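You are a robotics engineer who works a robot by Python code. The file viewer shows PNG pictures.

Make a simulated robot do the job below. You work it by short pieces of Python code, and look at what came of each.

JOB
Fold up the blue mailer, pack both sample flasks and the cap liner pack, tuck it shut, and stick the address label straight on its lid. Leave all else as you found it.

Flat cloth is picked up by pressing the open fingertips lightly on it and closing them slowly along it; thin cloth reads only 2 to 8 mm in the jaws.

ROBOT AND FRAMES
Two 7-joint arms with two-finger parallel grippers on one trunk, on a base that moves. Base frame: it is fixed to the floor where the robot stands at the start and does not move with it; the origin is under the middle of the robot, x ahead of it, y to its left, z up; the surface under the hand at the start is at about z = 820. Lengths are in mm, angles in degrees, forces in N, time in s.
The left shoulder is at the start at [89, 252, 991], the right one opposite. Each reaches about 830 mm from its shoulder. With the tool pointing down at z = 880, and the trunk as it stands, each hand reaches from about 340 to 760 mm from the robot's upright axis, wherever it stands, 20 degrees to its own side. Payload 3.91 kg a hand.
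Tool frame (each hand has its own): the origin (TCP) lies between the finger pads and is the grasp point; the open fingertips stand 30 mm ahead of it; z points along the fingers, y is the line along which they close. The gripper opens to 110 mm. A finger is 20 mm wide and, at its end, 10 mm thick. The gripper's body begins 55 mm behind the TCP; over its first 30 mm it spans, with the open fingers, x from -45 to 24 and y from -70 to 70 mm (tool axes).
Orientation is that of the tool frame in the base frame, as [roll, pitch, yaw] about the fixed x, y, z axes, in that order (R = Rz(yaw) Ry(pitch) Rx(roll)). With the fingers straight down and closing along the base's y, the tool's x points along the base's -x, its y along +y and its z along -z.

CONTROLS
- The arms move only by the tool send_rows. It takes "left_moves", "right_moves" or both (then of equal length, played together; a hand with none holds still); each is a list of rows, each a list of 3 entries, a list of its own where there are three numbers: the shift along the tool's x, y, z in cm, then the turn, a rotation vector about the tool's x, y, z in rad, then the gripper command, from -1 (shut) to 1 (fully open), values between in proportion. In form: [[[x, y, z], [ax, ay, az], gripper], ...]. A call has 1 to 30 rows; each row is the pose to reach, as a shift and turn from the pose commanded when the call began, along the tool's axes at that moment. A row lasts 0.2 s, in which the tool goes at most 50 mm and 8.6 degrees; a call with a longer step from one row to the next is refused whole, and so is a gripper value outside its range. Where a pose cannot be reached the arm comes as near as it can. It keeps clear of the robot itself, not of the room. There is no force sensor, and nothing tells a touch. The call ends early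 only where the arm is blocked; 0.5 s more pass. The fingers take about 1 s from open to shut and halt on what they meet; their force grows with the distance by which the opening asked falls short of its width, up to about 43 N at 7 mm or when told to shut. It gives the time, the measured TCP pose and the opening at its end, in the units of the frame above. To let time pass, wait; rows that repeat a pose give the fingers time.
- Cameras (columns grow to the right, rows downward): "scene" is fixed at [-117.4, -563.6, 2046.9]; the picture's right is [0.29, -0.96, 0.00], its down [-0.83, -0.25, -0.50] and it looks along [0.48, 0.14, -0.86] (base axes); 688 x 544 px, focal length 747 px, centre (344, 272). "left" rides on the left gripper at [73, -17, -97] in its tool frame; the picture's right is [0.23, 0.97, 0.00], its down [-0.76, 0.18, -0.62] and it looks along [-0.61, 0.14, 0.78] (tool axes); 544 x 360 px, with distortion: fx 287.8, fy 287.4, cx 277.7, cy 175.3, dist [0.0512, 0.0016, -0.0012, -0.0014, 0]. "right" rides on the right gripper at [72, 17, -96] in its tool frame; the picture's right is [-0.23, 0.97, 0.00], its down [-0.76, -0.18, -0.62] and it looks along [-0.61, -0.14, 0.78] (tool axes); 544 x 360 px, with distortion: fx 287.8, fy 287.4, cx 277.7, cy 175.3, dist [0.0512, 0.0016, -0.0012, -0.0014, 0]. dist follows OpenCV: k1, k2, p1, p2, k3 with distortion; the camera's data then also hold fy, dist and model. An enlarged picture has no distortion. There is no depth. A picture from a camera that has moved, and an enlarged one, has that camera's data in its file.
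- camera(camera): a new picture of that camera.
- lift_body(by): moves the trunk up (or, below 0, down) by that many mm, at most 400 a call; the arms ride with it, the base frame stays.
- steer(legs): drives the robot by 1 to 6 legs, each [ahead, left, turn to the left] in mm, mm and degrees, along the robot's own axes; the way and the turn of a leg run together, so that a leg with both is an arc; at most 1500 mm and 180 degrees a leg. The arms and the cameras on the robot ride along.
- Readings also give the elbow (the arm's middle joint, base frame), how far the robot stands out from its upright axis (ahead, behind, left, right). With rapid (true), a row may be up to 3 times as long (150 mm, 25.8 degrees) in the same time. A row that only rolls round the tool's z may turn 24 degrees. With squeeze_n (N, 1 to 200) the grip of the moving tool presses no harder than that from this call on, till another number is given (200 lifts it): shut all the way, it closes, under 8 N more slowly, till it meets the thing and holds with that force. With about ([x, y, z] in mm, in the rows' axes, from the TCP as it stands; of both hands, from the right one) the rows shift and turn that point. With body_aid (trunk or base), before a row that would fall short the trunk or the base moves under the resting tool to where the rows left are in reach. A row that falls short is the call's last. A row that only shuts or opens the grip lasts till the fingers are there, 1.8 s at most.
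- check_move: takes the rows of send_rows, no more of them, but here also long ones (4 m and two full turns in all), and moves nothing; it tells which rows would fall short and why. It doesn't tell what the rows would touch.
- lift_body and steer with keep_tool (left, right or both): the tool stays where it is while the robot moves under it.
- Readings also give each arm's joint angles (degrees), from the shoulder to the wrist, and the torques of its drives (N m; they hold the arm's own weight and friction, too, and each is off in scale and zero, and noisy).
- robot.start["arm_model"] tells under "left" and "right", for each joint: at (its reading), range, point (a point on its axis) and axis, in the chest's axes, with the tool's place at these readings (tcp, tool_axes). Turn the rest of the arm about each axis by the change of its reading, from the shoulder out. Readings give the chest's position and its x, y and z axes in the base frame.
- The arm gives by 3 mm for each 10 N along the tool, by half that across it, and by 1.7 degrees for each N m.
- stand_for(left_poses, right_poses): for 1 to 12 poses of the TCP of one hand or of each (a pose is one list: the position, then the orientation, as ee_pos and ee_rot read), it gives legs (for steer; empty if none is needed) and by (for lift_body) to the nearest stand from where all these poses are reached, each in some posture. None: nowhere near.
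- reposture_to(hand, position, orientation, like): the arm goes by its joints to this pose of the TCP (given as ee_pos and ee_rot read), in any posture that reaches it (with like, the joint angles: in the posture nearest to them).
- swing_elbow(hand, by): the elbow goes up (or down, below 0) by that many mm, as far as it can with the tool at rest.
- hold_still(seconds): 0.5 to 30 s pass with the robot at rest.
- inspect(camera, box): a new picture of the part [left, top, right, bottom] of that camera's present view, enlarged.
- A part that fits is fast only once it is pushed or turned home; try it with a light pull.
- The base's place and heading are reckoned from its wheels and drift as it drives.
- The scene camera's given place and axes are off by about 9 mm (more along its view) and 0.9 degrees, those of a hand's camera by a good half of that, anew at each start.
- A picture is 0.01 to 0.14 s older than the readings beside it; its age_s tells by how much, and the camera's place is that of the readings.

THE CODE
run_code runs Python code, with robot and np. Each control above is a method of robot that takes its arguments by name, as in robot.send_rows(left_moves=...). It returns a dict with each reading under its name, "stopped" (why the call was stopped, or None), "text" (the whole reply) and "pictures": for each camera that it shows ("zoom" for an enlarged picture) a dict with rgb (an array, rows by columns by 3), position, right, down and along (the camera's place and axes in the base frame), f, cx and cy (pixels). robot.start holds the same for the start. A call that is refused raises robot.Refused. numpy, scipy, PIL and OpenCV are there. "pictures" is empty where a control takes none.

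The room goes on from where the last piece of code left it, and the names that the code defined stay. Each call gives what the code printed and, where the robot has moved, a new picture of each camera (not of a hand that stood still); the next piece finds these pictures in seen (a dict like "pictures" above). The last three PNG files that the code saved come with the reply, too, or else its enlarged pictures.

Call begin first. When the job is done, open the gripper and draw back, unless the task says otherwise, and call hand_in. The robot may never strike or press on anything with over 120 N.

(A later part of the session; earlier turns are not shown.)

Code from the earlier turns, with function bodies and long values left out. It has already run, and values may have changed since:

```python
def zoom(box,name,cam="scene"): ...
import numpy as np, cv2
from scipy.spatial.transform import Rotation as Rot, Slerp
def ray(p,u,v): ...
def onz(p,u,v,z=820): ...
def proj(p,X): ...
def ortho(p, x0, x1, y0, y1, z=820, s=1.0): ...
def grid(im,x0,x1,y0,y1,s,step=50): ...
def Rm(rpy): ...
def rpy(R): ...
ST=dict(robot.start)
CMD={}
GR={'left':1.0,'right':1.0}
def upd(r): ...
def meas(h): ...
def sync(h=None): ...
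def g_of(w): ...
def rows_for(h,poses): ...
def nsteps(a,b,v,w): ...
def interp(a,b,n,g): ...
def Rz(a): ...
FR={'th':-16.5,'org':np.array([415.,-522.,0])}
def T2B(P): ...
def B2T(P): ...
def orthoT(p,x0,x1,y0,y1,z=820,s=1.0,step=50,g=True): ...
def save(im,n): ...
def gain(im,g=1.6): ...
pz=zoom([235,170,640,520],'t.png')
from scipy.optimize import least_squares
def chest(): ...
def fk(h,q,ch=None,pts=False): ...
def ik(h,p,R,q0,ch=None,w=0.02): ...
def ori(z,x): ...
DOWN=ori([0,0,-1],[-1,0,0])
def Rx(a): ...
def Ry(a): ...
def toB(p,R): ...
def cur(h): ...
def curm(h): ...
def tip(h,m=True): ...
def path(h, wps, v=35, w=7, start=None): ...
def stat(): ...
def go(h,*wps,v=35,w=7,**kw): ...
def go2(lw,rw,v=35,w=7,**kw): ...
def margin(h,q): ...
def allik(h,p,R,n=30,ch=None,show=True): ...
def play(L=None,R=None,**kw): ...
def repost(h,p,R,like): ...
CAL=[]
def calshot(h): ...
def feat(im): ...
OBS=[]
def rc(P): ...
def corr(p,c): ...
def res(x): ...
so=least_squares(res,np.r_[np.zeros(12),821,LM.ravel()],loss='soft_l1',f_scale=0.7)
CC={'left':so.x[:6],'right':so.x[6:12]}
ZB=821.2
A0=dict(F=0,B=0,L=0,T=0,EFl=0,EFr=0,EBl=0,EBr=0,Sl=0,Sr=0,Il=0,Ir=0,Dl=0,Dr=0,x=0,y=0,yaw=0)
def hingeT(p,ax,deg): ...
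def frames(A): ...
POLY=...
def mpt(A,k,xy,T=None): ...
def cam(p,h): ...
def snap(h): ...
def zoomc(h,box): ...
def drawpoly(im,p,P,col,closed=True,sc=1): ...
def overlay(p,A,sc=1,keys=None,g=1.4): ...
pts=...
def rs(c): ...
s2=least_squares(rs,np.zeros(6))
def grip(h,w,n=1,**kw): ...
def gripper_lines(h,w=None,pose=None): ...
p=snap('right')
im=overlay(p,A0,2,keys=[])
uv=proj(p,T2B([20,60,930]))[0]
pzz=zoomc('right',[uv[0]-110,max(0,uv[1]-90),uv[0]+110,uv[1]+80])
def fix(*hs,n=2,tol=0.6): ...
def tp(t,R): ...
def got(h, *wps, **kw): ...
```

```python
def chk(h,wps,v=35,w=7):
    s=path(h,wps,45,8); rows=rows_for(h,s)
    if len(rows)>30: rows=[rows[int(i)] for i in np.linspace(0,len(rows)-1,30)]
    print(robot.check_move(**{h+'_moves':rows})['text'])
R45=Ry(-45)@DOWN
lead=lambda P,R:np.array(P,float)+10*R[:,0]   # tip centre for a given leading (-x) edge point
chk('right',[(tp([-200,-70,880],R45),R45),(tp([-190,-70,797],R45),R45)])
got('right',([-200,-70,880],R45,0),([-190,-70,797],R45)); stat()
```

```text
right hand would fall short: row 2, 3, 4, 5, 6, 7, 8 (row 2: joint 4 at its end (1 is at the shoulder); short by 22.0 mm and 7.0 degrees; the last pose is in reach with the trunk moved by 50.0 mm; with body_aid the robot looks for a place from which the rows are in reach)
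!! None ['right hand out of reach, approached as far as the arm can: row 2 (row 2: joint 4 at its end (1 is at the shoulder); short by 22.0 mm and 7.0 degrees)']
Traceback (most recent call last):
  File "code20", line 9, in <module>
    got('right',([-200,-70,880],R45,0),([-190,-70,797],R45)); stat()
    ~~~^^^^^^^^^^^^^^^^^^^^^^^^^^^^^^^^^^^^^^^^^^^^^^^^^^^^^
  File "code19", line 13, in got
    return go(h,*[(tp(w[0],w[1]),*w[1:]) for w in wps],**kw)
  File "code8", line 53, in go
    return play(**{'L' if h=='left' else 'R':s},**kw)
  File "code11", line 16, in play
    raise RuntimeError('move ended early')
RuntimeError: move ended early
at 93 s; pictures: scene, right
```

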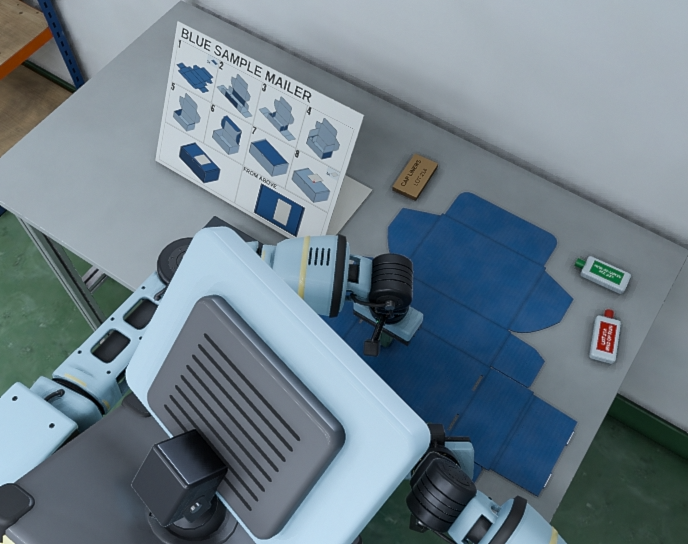

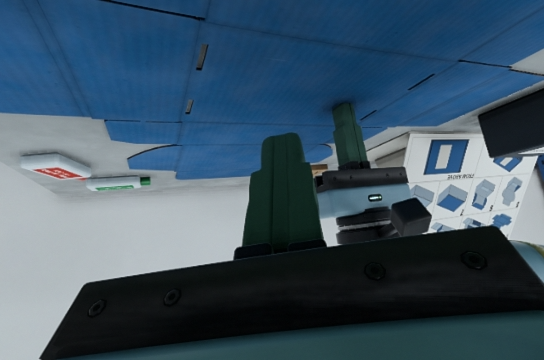

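```python
def chk_seq(L=None,R=None):
    seq={h:s for h,s in(('left',L),('right',R)) if s}; n=max(len(s) for s in seq.values())
    idx=np.unique(np.linspace(0,n-1,min(n,30)).round().astype(int))
    args={h+'_moves':rows_for(h,[s[min(i,len(s)-1)] for i in idx]) for h,s in seq.items()}
    return robot.check_move(**args)['text']
def safe(L=None,R=None,force=False,**kw):
    t=chk_seq(L,R)
    if 'short' in t and not force: print(t); raise RuntimeError('not reachable, not moved')
    return play(L,R,**kw)
def go(h,*wps,v=35,w=7,**kw):
    return safe(**{'L' if h=='left' else 'R':path(h,wps,v,w)},**kw)
def go2(lw,rw,v=35,w=7,**kw):
    return safe(L=path('left',lw,v,w),R=path('right',rw,v,w),**kw)
stat()
R35=Ry(-35)@DOWN
print(chk_seq(R=path('right',[(tp([-150,-60,880],R35),R35),(tp([-185,-60,845],R35),R35),(tp([-190,-60,797],R35),R35)])))
got('right',([-150,-60,880],R35),([-185,-60,845],R35),([-190,-60,797],R35)); stat()
```

```text
left tcp [ 21.   60.5 853.5] tip [ 21.   60.5 823.5] err [1.  0.5 6.5] aerr [-0.1 -0.   0. ] w 0.0 q [ 114.3    7.7  -92.6   68.2  -93.5   85.  -119.5]
right tcp [-126.7 -103.5  941.9] tip [-110.   -92.9  919.3] err [0. 0. 0.] aerr [0. 0. 0.] w 0.3 q [ 107.3   58.1  -81.2  143.8 -129.    70.  -123.1]
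right hand would fall short: row 1, 2, 3, 4, 5, 6, 7, 8, 9 (row 1: joint 4 at its end (1 is at the shoulder); short by 8.0 mm and 3.0 degrees; another posture of the arm reaches the last pose; with body_aid the robot looks for a place from which the rows are in reach)
right hand would fall short: row 1, 2, 3, 4, 5, 6, 7, 8, 9 (row 1: joint 4 at its end (1 is at the shoulder); short by 8.0 mm and 3.0 degrees; another posture of the arm reaches the last pose; with body_aid the robot looks for a place from which the rows are in reach)
Traceback (most recent call last):
  File "code21", line 18, in <module>
    got('right',([-150,-60,880],R35),([-185,-60,845],R35),([-190,-60,797],R35)); stat()
    ~~~^^^^^^^^^^^^^^^^^^^^^^^^^^^^^^^^^^^^^^^^^^^^^^^^^^^^^^^^^^^^^^^^^^^^^^^^
  File "code19", line 13, in got
    return go(h,*[(tp(w[0],w[1]),*w[1:]) for w in wps],**kw)
  File "code21", line 12, in go
    return safe(**{'L' if h=='left' else 'R':path(h,wps,v,w)},**kw)
  File "code21", line 9, in safe
    if 'short' in t and not force: print(t); raise RuntimeError('not reachable, not moved')
                                             ^^^^^^^^^^^^^^^^^^^^^^^^^^^^^^^^^^^^^^^^^^^^^^
RuntimeError: not reachable, not moved
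at 93 s; pictures: scene
```

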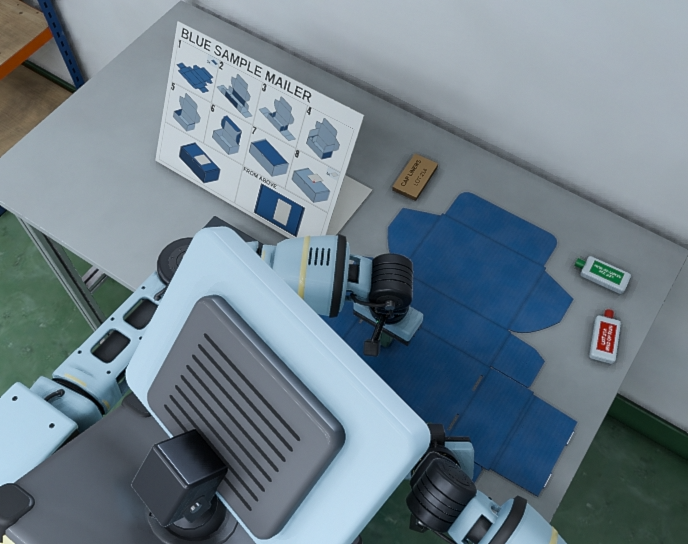

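```python
R25=Ry(-25)@DOWN
got('right',([-100,-70,900],R25),([-150,-50,850],R25),([-182,-50,835],R25),([-182,-50,797],R25)); fix('right',n=1); stat()
p=snap('right'); save(overlay(p,A0,2),'o1.png')
```

```text
left tcp [ 21.   60.5 853.5] tip [ 21.   60.5 823.5] err [1.  0.5 6.5] aerr [-0.1 -0.   0. ] w 0.0 q [ 114.4    7.7  -92.6   68.2  -93.5   85.  -119.5]
right tcp [-195.   -48.4  823.5] tip [-182.1  -48.4  796.4] err [-0.3  1.6 -0.7] aerr [-0.1 -0.4  0.1] w 0.3 q [ 101.4   29.9  -98.1  138.5 -137.3   99.   -72.3]
at 96 s; pictures: scene, right, o1.png
```

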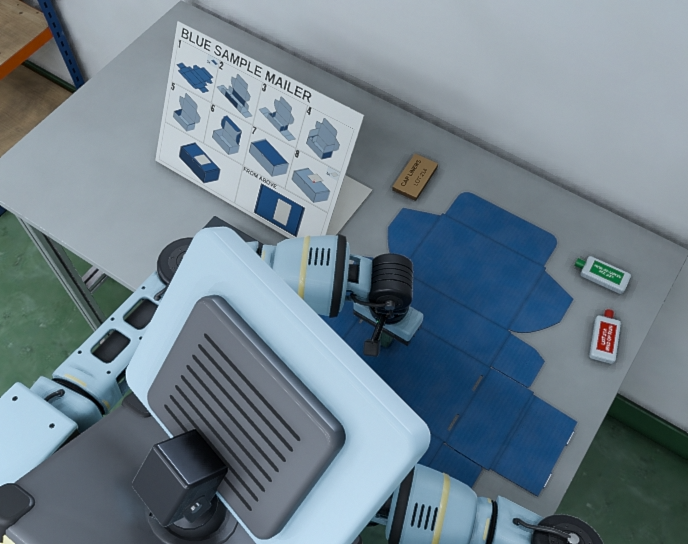

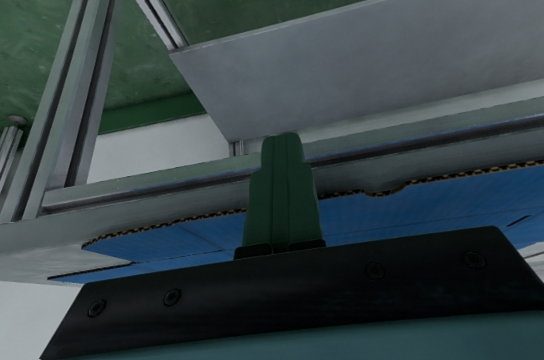

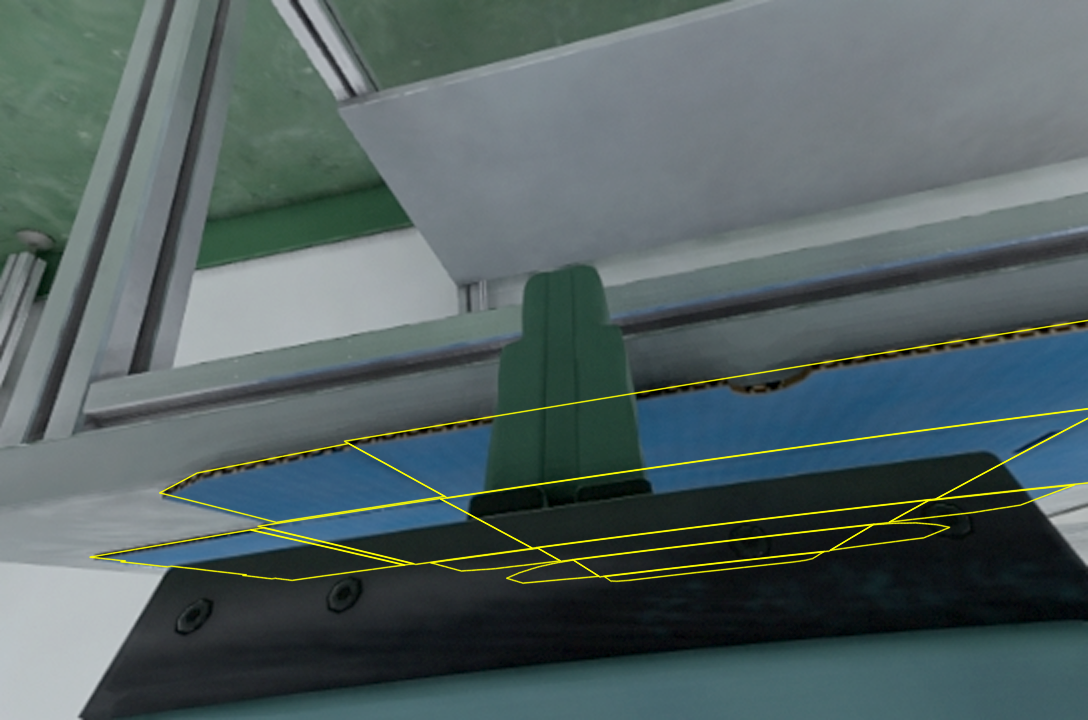

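```python
ZH=822.0
def frontlead(th,Y=-50,x0=-81.6):
    t=np.radians(th); u=np.array([-np.cos(t),0,np.sin(t)]); nout=np.array([-np.sin(t),0,-np.cos(t)])
    H=np.array([x0,Y,ZH])
    if th<65: P=H+82.8*u+1.5*nout+20*R25[:,2]
    else: P=H+63*u+1.5*nout
    return lead(P,R25)
got('right',(frontlead(0)+[-1,0,-2],R25),v=10)
got('right',*[(frontlead(t),R25) for t in range(5,46,5)],v=12)
stat(); p1=snap('right')
got('right',*[(frontlead(t),R25) for t in range(50,91,5)],v=12)
stat(); p2=snap('right')
A=dict(A0); A['F']=45; save(overlay(p1,A,1.5),'o1.png'); A['F']=90; save(overlay(p2,A,1.5),'o2.png')
save(overlay(zoomc('scene',[235,170,640,520]),A,1.5),'o3.png')
```

```text
left tcp [ 22.8  61.4 854. ] tip [ 23.   61.2 824. ] err [2.8 1.4 7. ] aerr [-0.3 -0.3  0.1] w 0.0 q [ 114.4    7.8  -92.5   68.2  -93.7   84.7 -119.4]
right tcp [-158.7  -47.6  882.4] tip [-146.   -47.6  855.2] err [-4.2  2.4 -1.9] aerr [-0.2 -0.   0.1] w 0.3 q [ 108.3   30.8  -89.7  135.4 -125.    99.   -78.2]
left tcp [ 23.1  61.3 854. ] tip [ 23.2  61.1 824. ] err [3.1 1.3 7. ] aerr [-0.3 -0.3  0.1] w 0.0 q [ 114.4    7.8  -92.5   68.2  -93.7   84.6 -119.5]
right tcp [-107.3  -46.7  907.5] tip [-94.7 -46.7 880.3] err [-2.5  3.3 -0.5] aerr [-0.1 -0.   0.2] w 0.3 q [ 111.5   31.4  -86.2  126.9 -120.6   95.7  -87. ]
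at 101 s; pictures: scene, right, o1.png, o2.png, o3.png
```

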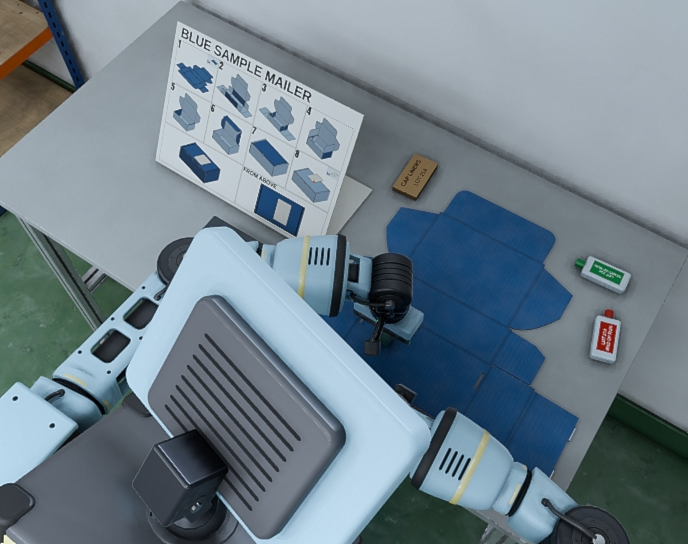

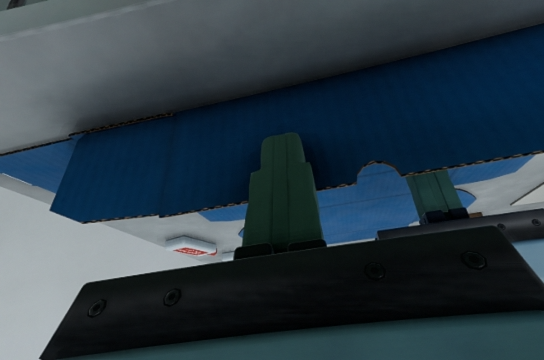

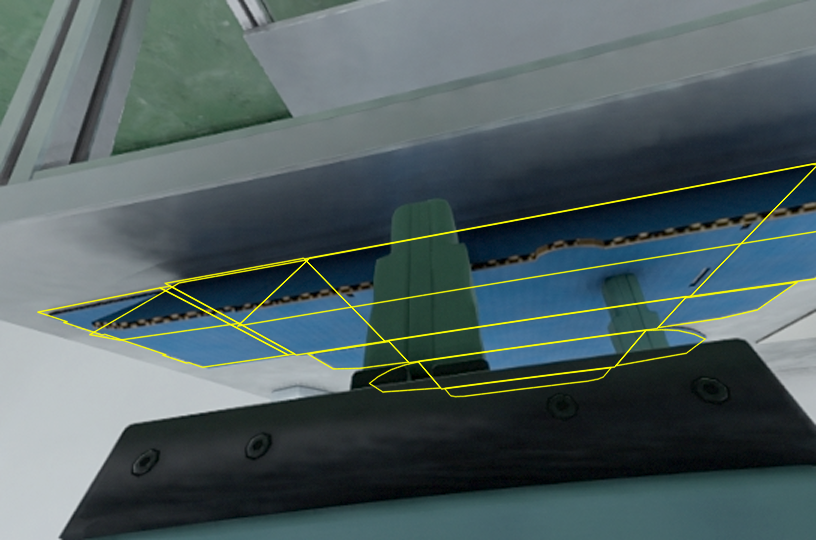

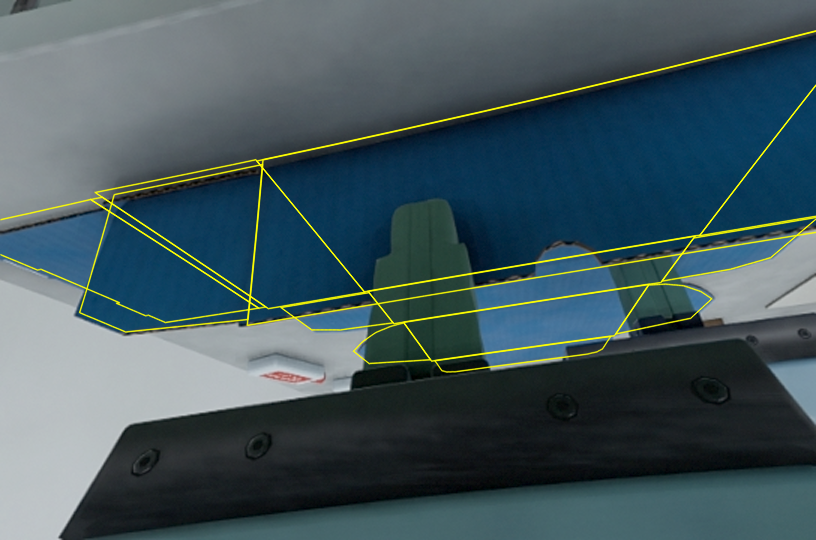

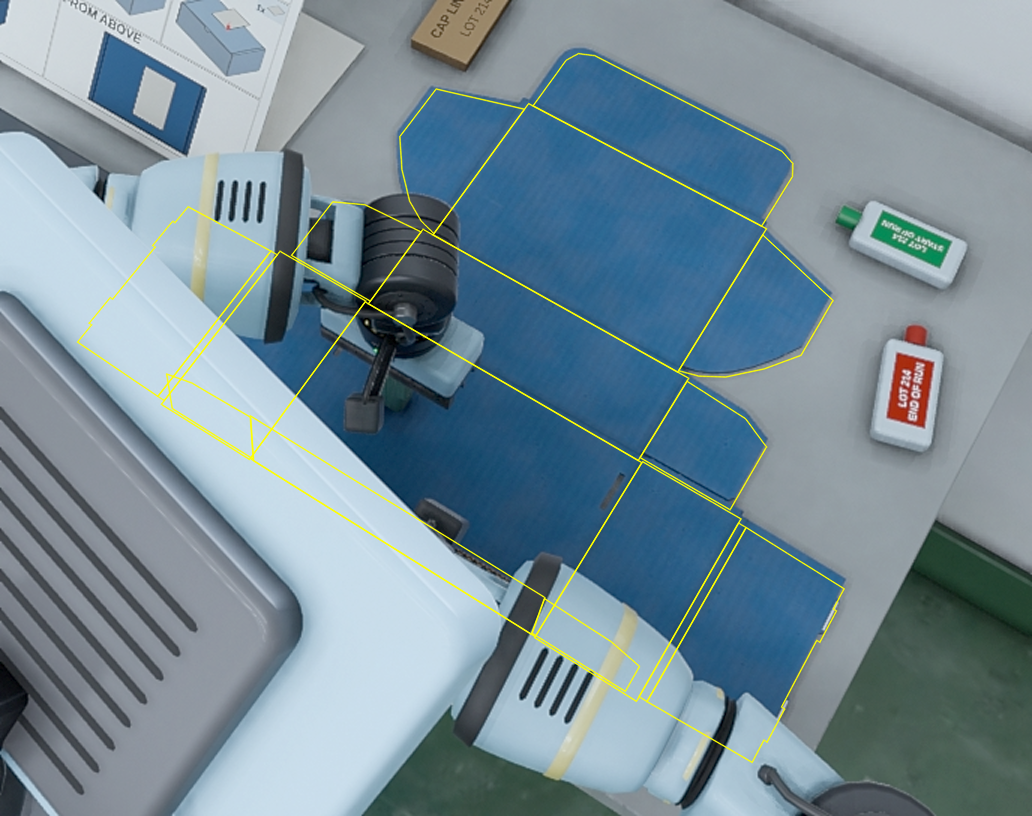

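```python
print(np.array(ST['right_joint torques']))
got('right',([-125,-50,875],R25),([-170,-50,870],R25),v=15)
print(np.array(ST['right_joint torques']))
p1=snap('right'); upd(robot.hold_still(seconds=5)); p2=snap('right')
A=dict(A0); A.update(x=4,y=1,F=60); save(overlay(p1,A,1.5,keys=['F','EFr','bot']),'o1.png'); save(overlay(p2,A,1.5,keys=['F','EFr','bot']),'o2.png')
```

```text
[17.1  1.   8.7 -0.2 -1.3  0.   0. ]
[14.2 -0.6  7.4  1.1 -0.4  0.2  0. ]
at 108 s; pictures: scene, right, o1.png, o2.png
```

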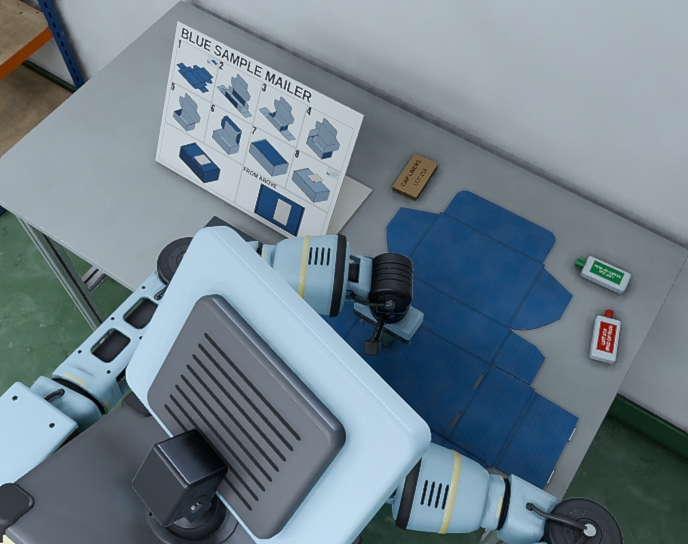

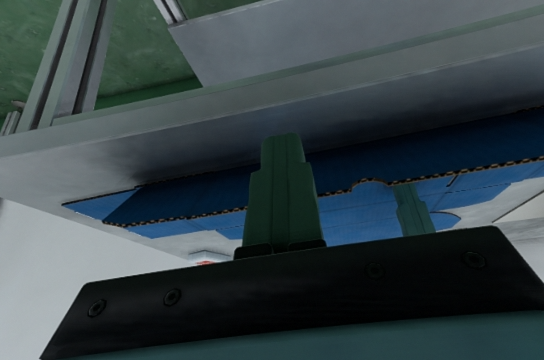

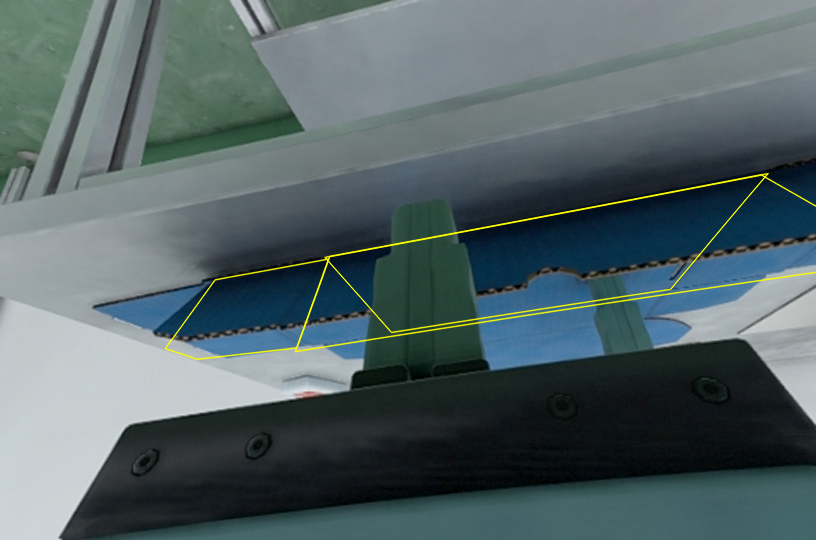

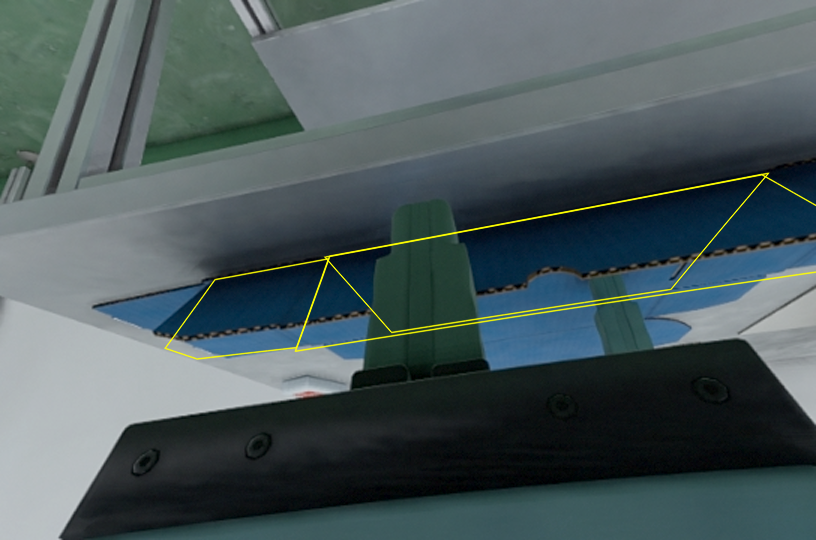

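```python
ZH=822.5
got('right',([-165,-70,865],R25),v=15)
got('right',*[(frontlead(t,-70,-77),R25) for t in range(50,138,6)],v=14)
stat(); p1=snap('right'); print(np.array(ST['right_joint torques']))
got('right',*[(frontlead(t,-70,-77),R25) for t in range(128,66,-10)],([-140,-70,880],R25),v=14)
p2=snap('right'); print(np.array(ST['right_joint torques']))
A=dict(A0); A.update(x=4,y=1,F=134); save(overlay(p1,A,1.5,keys=['F','EFr','bot']),'o1.png'); A['F']=90; save(overlay(p2,A,1.5,keys=['F','EFr','bot']),'o2.png')
```

```text
left tcp [ 23.1  61.3 854. ] tip [ 23.2  61.  824. ] err [3.1 1.3 7. ] aerr [-0.4 -0.3 -0. ] w 0.0 q [ 114.2    7.7  -92.6   68.   -93.7   84.5 -119.6]
right tcp [-58.1 -66.2 894. ] tip [-45.3 -66.2 866.9] err [-2.   3.8  2.2] aerr [ 0.  -0.3  0.1] w 0.3 q [ 112.1   34.4  -88.8  119.1 -121.9   88.1  -94.8]
[15.5  0.3  7.3 -0.5 -0.9  0.1  0. ]
[14.6 -0.3  7.4  0.8 -0.3  0.2  0.1]
at 115 s; pictures: scene, right, o1.png, o2.png
```

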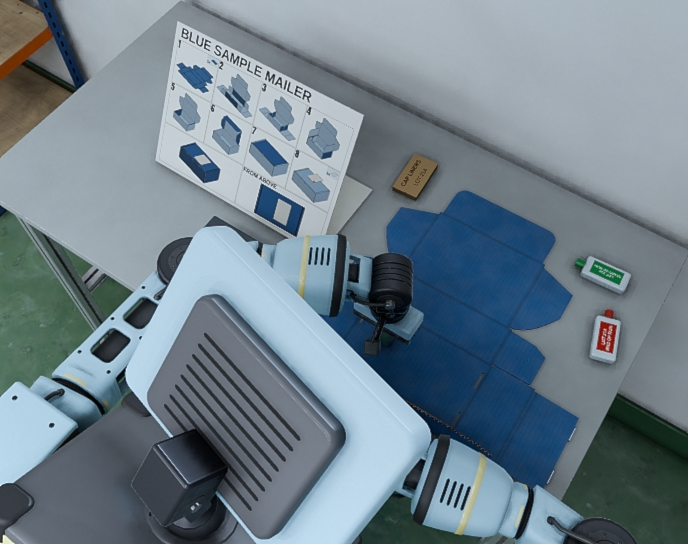

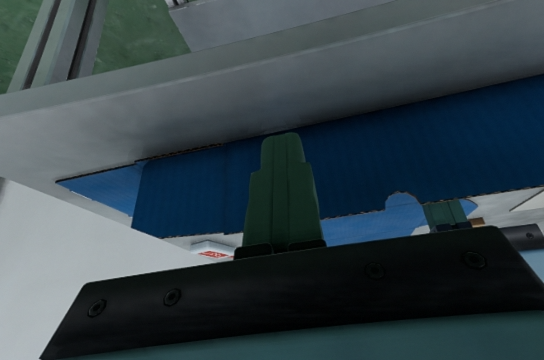

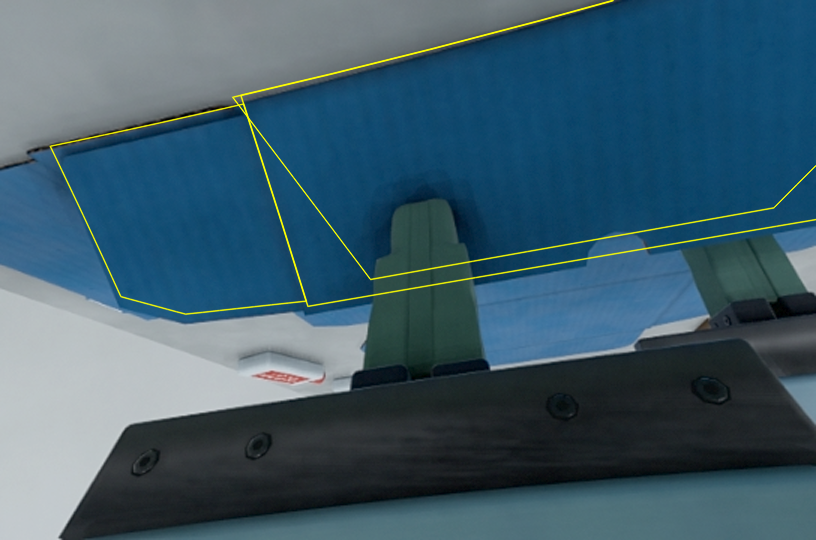

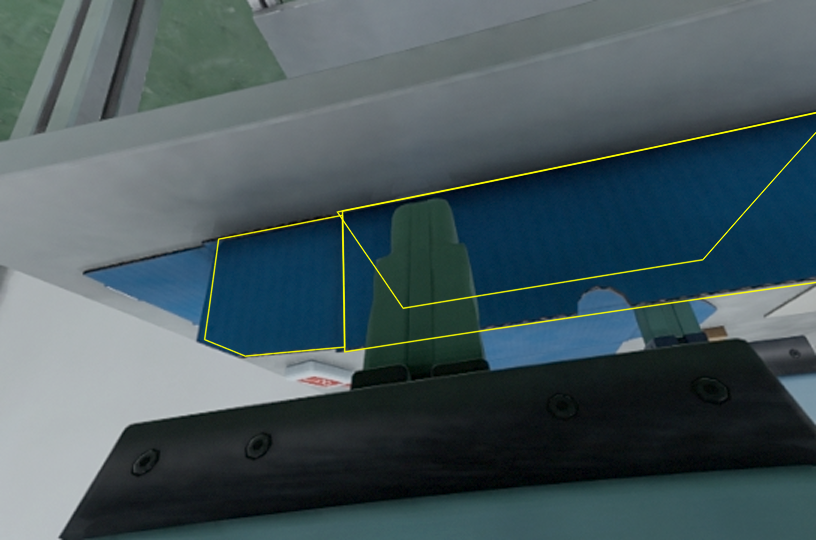

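```python
_fr=frames
def frames(A):
    W=np.eye(4); W[:3,:3]=Rz(A['yaw']); W[:3,3]=[A['x'],A['y'],822.0]
    T={'bot':W}
    T['F']=W@hingeT((-81.6,0),(0,1,0),A['F']); T['B']=W@hingeT((81.6,0),(0,-1,0),A['B'])
    T['L']=T['B']@hingeT((165,0),(0,-1,0),A['L']); T['T']=T['L']@hingeT((322,0),(0,-1,0),A['T'])
    for n,s in(('l',1),('r',-1)):
        T['EF'+n]=T['F']@hingeT((0,s*122.5),(s,0,0),A['EF'+n]); T['EB'+n]=T['B']@hingeT((0,s*122.5),(s,0,0),A['EB'+n])
        T['S'+n]=W@hingeT((0,s*125.6),(s,0,0),A['S'+n]); T['M'+n]=T['S'+n]@hingeT((0,s*209),(s,0,0),A['I'+n]/2)
        T['I'+n]=T['M'+n]@hingeT((0,s*215.3),(s,0,0),A['I'+n]/2); T['D'+n]=T['L']@hingeT((0,s*112.8),(s,0,0),A['D'+n])
    return T
def mpt(A,k,xy,T=None):
    T=T or frames(A); xy=np.atleast_2d(np.array(xy,float))
    if xy.shape[1]==2: xy=np.c_[xy,np.zeros(len(xy))]
    return (np.c_[xy,np.ones(len(xy))]@T[k].T)[:,:3]
def fit(A,keys,obs,verbose=True):
    # obs: (picture, scale, [(u,v,panel,(x,y[,dz])),...])
    def f(x):
        B=dict(A); B.update(zip(keys,x)); T=frames(B); out=[]
        for p,sc,L in obs:
            for u,v,k,xy in L: out+=list((proj(p,T2B(mpt(B,k,xy,T)))[0]+0.5)*sc-0.5-[u,v])
        return np.r_[out,0.01*(x-x0)]
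    x0=np.array([A[k] for k in keys],float); s=least_squares(f,x0)
    B=dict(A); B.update(zip(keys,map(float,s.x)))
    if verbose: print({k:round(B[k],1) for k in keys},'res',s.fun[:-len(keys)])
    return B
got('right',([-125,-100,930],R25),([-60,-290,990],Rz(35)@DOWN))
pr=snap('right'); ps=zoomc('scene',[330,290,600,510])
A=dict(A0); A.update(x=4,y=1,F=85)
save(overlay(pr,A,2,keys=[]),'o1.png'); save(overlay(ps,A,1.5,keys=[]),'o2.png')
```

```text
at 118 s; pictures: scene, right, o1.png, o2.png
```

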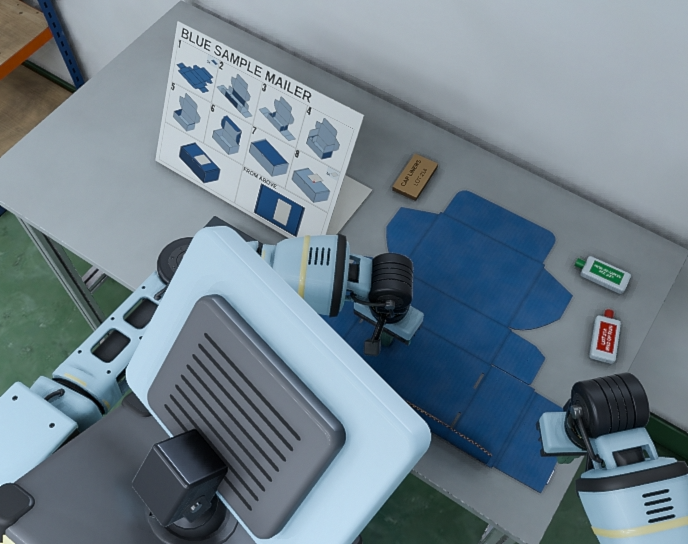

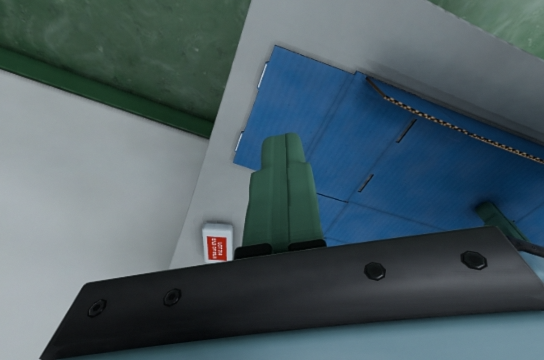

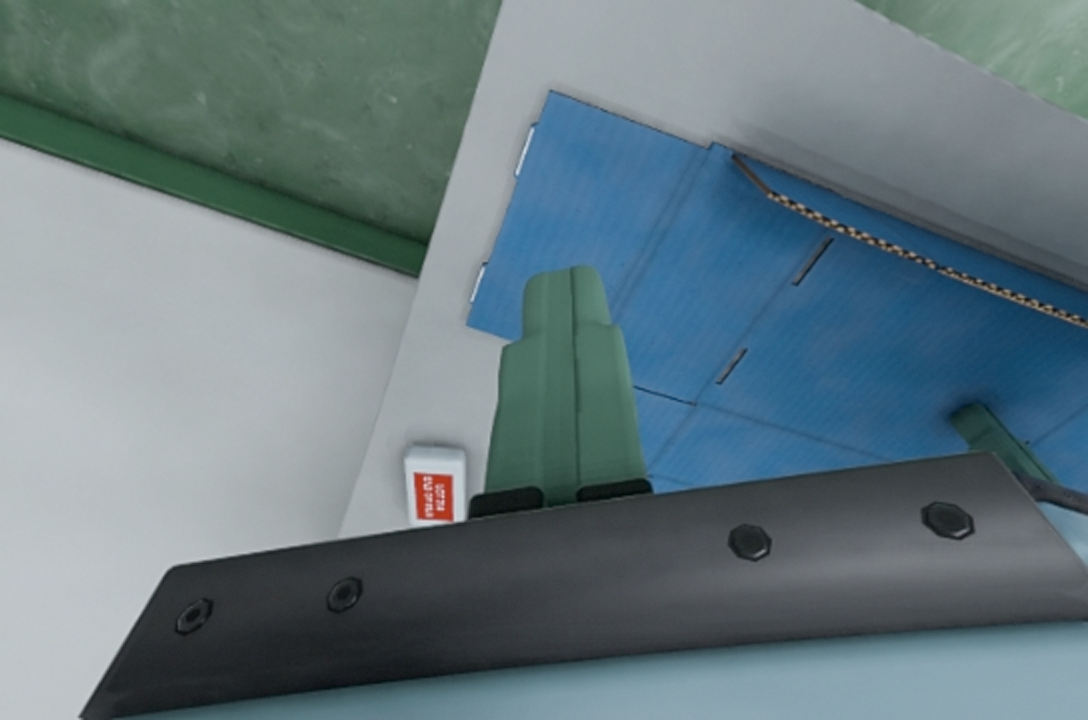

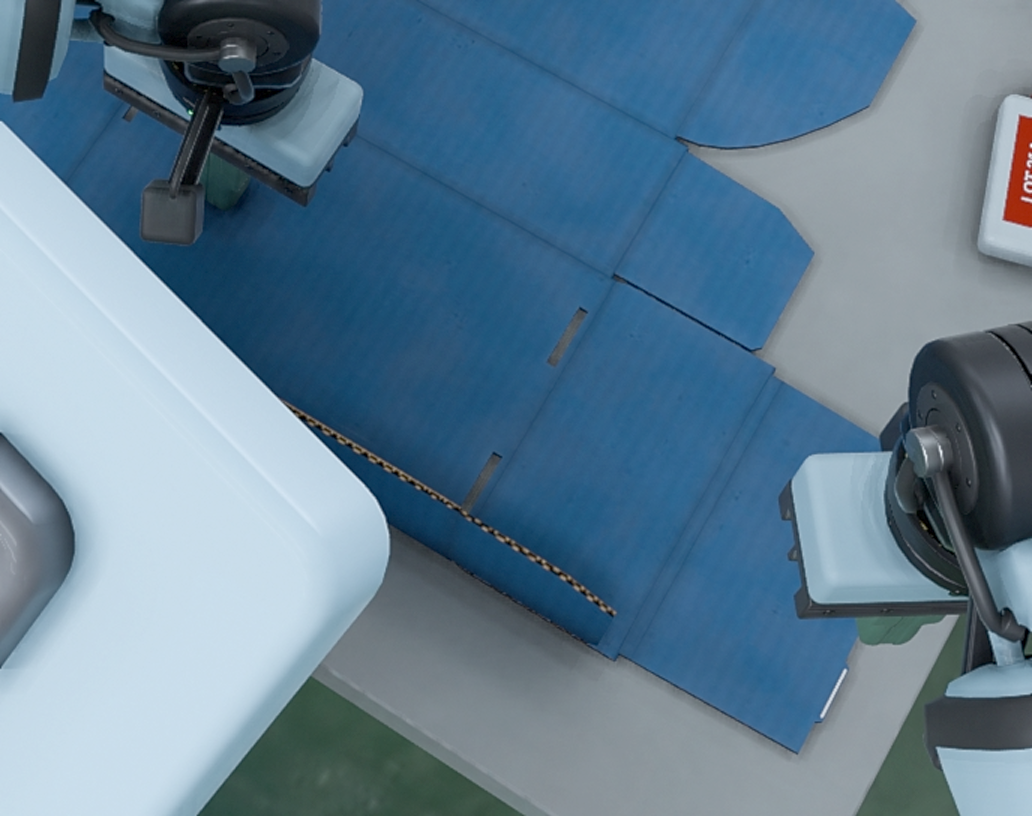

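```python
A=fit(A,['x','y','yaw','F','EFr'],[(pr,2,[(551,91,'Ir',(-75.5,-296.5,1.5)),(467,325,'Ir',(75.5,-296.5,1.5)),(731,367,'bot',(43,-119,1.5)),(714,142,'Sr',(-82.5,-209,1.5)),(769,195,'EFr',(-146,-199)),(935,266,'F',(-164.4,-122.5))]),
 (ps,1.5,[(797,752,'Ir',(-75.5,-296.5,1.5)),(567,337,'bot',(43,-119,1.5)),(916,20,'Dr',(291,-187,1.5)),(615,613,'EFr',(-146,-199))])])
save(overlay(pr,A,2),'o1.png')
```

```text
{'x': 1.4, 'y': -0.6, 'yaw': 0.9, 'F': 86.2, 'EFr': 0.5} res [-3.3 -1.6 -4.1  2.3  1.4  2.4  0.4  1.2  0.8  1.5  6.6  5.8  3.   3.9 -0.4  0.9 -0.6 -0.8  0.1  1.2]
at 118 s; pictures: o1.png
```

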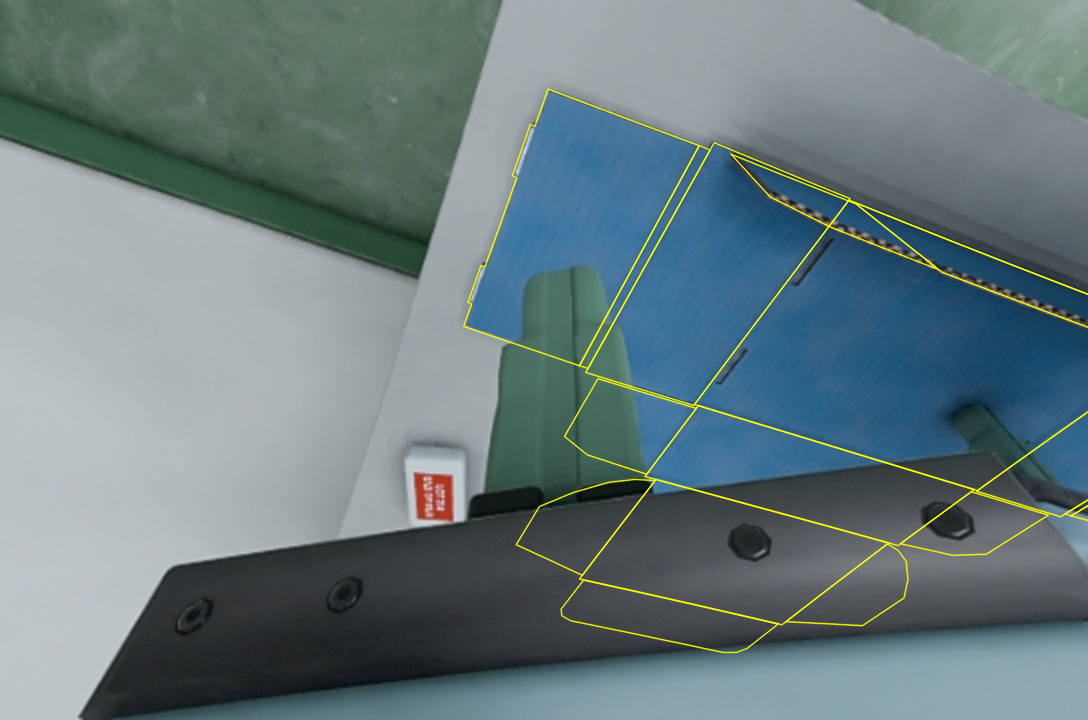

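```python
FRnew=dict(FR)
def res2(x): return np.r_[res(x),(x[12]-823.3)*20]
x0=so.x.copy(); x0[13:]=(so.x[13:].reshape(-1,2)+[12.5,9.05]).ravel()
so2=least_squares(res2,x0,loss='soft_l1',f_scale=0.7)
e=so2.fun[:2*len(OBS)].reshape(-1,2); print(np.round(so2.x[:13],2).tolist(),np.median(np.linalg.norm(e,axis=1)))
print((so2.x[13:]-x0[13:]).reshape(-1,2)[np.unique([o[1] for o in OBS])].mean(0))
CC['left'],CC['right']=so2.x[:6],so2.x[6:12]; ZB=823.3
s2=least_squares(rs,np.zeros(6)); CC['scene']=s2.x
got('right',([-125,-100,930],R25),([-125,-72,885],R25))
got('right',*[(frontlead(t,-72,-77),R25) for t in list(range(80,138,6))+[139]],v=14)
print(tip('right')-10*R25[:,0])
got('right',*[(frontlead(t,-72,-77),R25) for t in range(128,66,-10)],v=14)
got('right',([-125,-100,930],R25),([-60,-290,990],Rz(35)@DOWN))
pr=snap('right'); save(overlay(pr,A,2),'o1.png')
```

```text
[-3.1, 1.95, 10.58, 0.07, 0.22, -0.12, -2.58, -3.74, -13.05, 0.55, -0.13, -0.19, 823.3] 0.2966231541311022
[-0.1  0.1]
[-32.8 -66.3 867.2]
at 127 s; pictures: scene, o1.png
```

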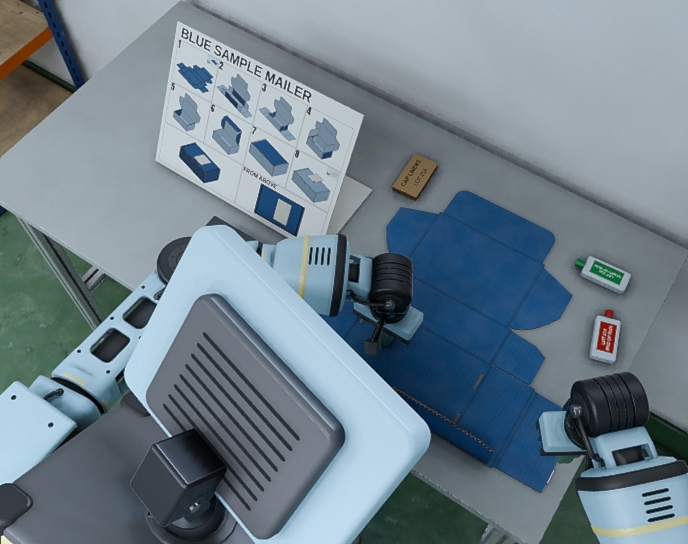

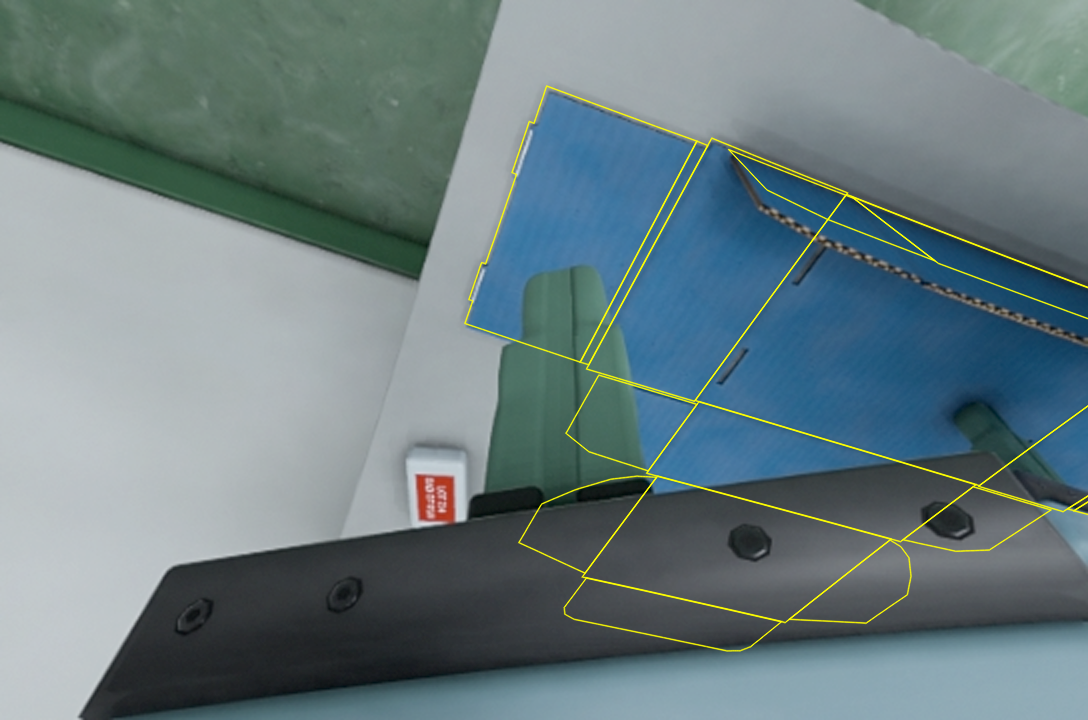

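```python
A=fit(A,['x','y','yaw','F'],[(pr,2,[(550,91,'Ir',(-75.5,-296.5,1.5)),(468,325,'Ir',(75.5,-296.5,1.5)),(733,367,'bot',(43,-119,1.5)),(760,207,'EFr',(-146,-199))])])
got('left',([20,60,880],DOWN))
go('right',([-130,-330,1000],Rz(-50)@DOWN),([-170,-330,1000],Rz(-140)@DOWN),([-170,-330,1000],Rz(-225)@Ry(12)@DOWN))
pr=snap('right'); im=overlay(pr,A,2,keys=[])
rb=B2T([*ST['robot x, y, heading'][:2],0]); print(rb)
for z in(0,250): drawpoly(im,pr,[rb+[280*np.cos(t),280*np.sin(t),z] for t in np.linspace(0,6.28,40)],(255,0,0),sc=2)
drawpoly(im,pr,[[-149,-326,0],[-149,600,0]],(255,255,0),sc=2)
save(im[::-1,::-1].copy(),'o1.png')
```

```text
{'x': 3.0, 'y': 1.5, 'yaw': 0.8, 'F': 92.0} res [-0.2 -0.9 -1.5  1.3  0.9  0.1  0.6  0.4]
right hand would fall short: row 21, 22, 23, 24, 25, 26, 27, 28, 29, 30 (row 21: joint 7 at its end (1 is at the shoulder); short by 0.0 mm and 172.0 degrees; another posture of the arm reaches the last pose; with body_aid the robot looks for a place from which the rows are in reach)
Traceback (most recent call last):
  File "code29", line 4, in <module>
    go('right',([-130,-330,1000],Rz(-50)@DOWN),([-170,-330,1000],Rz(-140)@DOWN),([-170,-330,1000],Rz(-225)@Ry(12)@DOWN))
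    ~~^^^^^^^^^^^^^^^^^^^^^^^^^^^^^^^^^^^^^^^^^^^^^^^^^^^^^^^^^^^^^^^^^^^^^^^^^^^^^^^^^^^^^^^^^^^^^^^^^^^^^^^^^^^^^^^^^^
  File "code21", line 12, in go
    return safe(**{'L' if h=='left' else 'R':path(h,wps,v,w)},**kw)
  File "code21", line 9, in safe
    if 'short' in t and not force: print(t); raise RuntimeError('not reachable, not moved')
                                             ^^^^^^^^^^^^^^^^^^^^^^^^^^^^^^^^^^^^^^^^^^^^^^
RuntimeError: not reachable, not moved
at 128 s; pictures: scene, left
```

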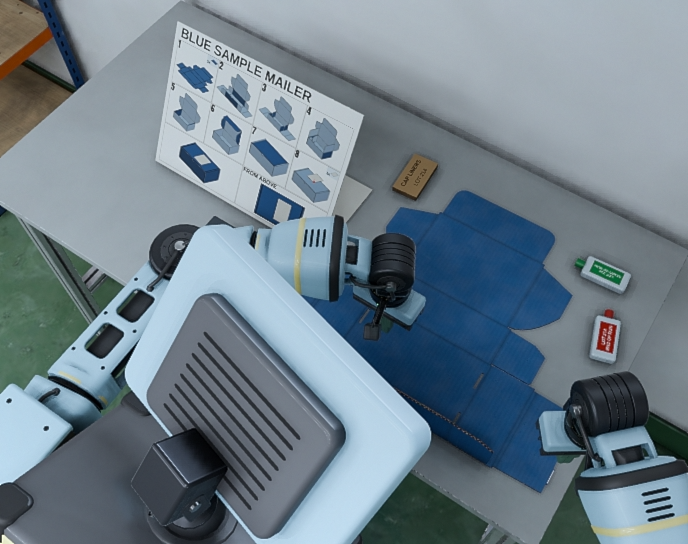

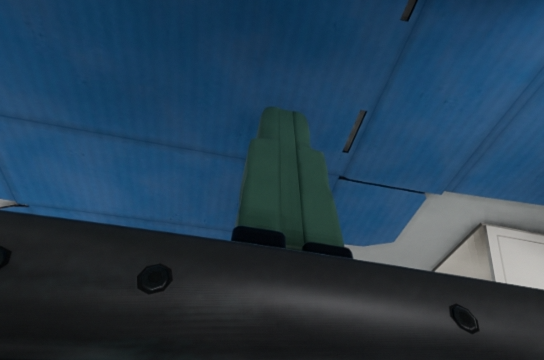

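```python
go('right',([-130,-330,1000],Rz(-50)@DOWN),([-170,-330,1000],Rz(-120)@DOWN))
go('right',([-170,-330,1000],Rz(-235)@DOWN))
pr=snap('right'); im=overlay(pr,A,2,keys=[])
rb=B2T([*ST['robot x, y, heading'][:2],0]); print(rb)
for z in(0,250): drawpoly(im,pr,[rb+[280*np.cos(t),280*np.sin(t),z] for t in np.linspace(0,6.28,40)],(255,0,0),sc=2)
drawpoly(im,pr,[[-149,-326,0],[-149,600,0]],(255,255,0),sc=2)
save(im[::-1,::-1].copy(),'o1.png'); stat()
```

```text
[-559.4   40.1    0. ]
left tcp [ 22.6  62.  908.2] tip [ 22.6  62.  878.2] err [ 2.6  2.  -1.8] aerr [-0. -0.  0.] w 0.0 q [ 117.5    8.1  -91.    68.8  -90.6   88.5 -119.6]
right tcp [-170.9 -326.6 1000. ] tip [-170.8 -326.6  970. ] err [-0.9  3.4  0. ] aerr [ 0.  -0.2 -0.1] w 0.3 q [115.8  79.  -72.1 126.1 -81.6 102.4 103.2]
at 137 s; pictures: scene, right, o1.png
```

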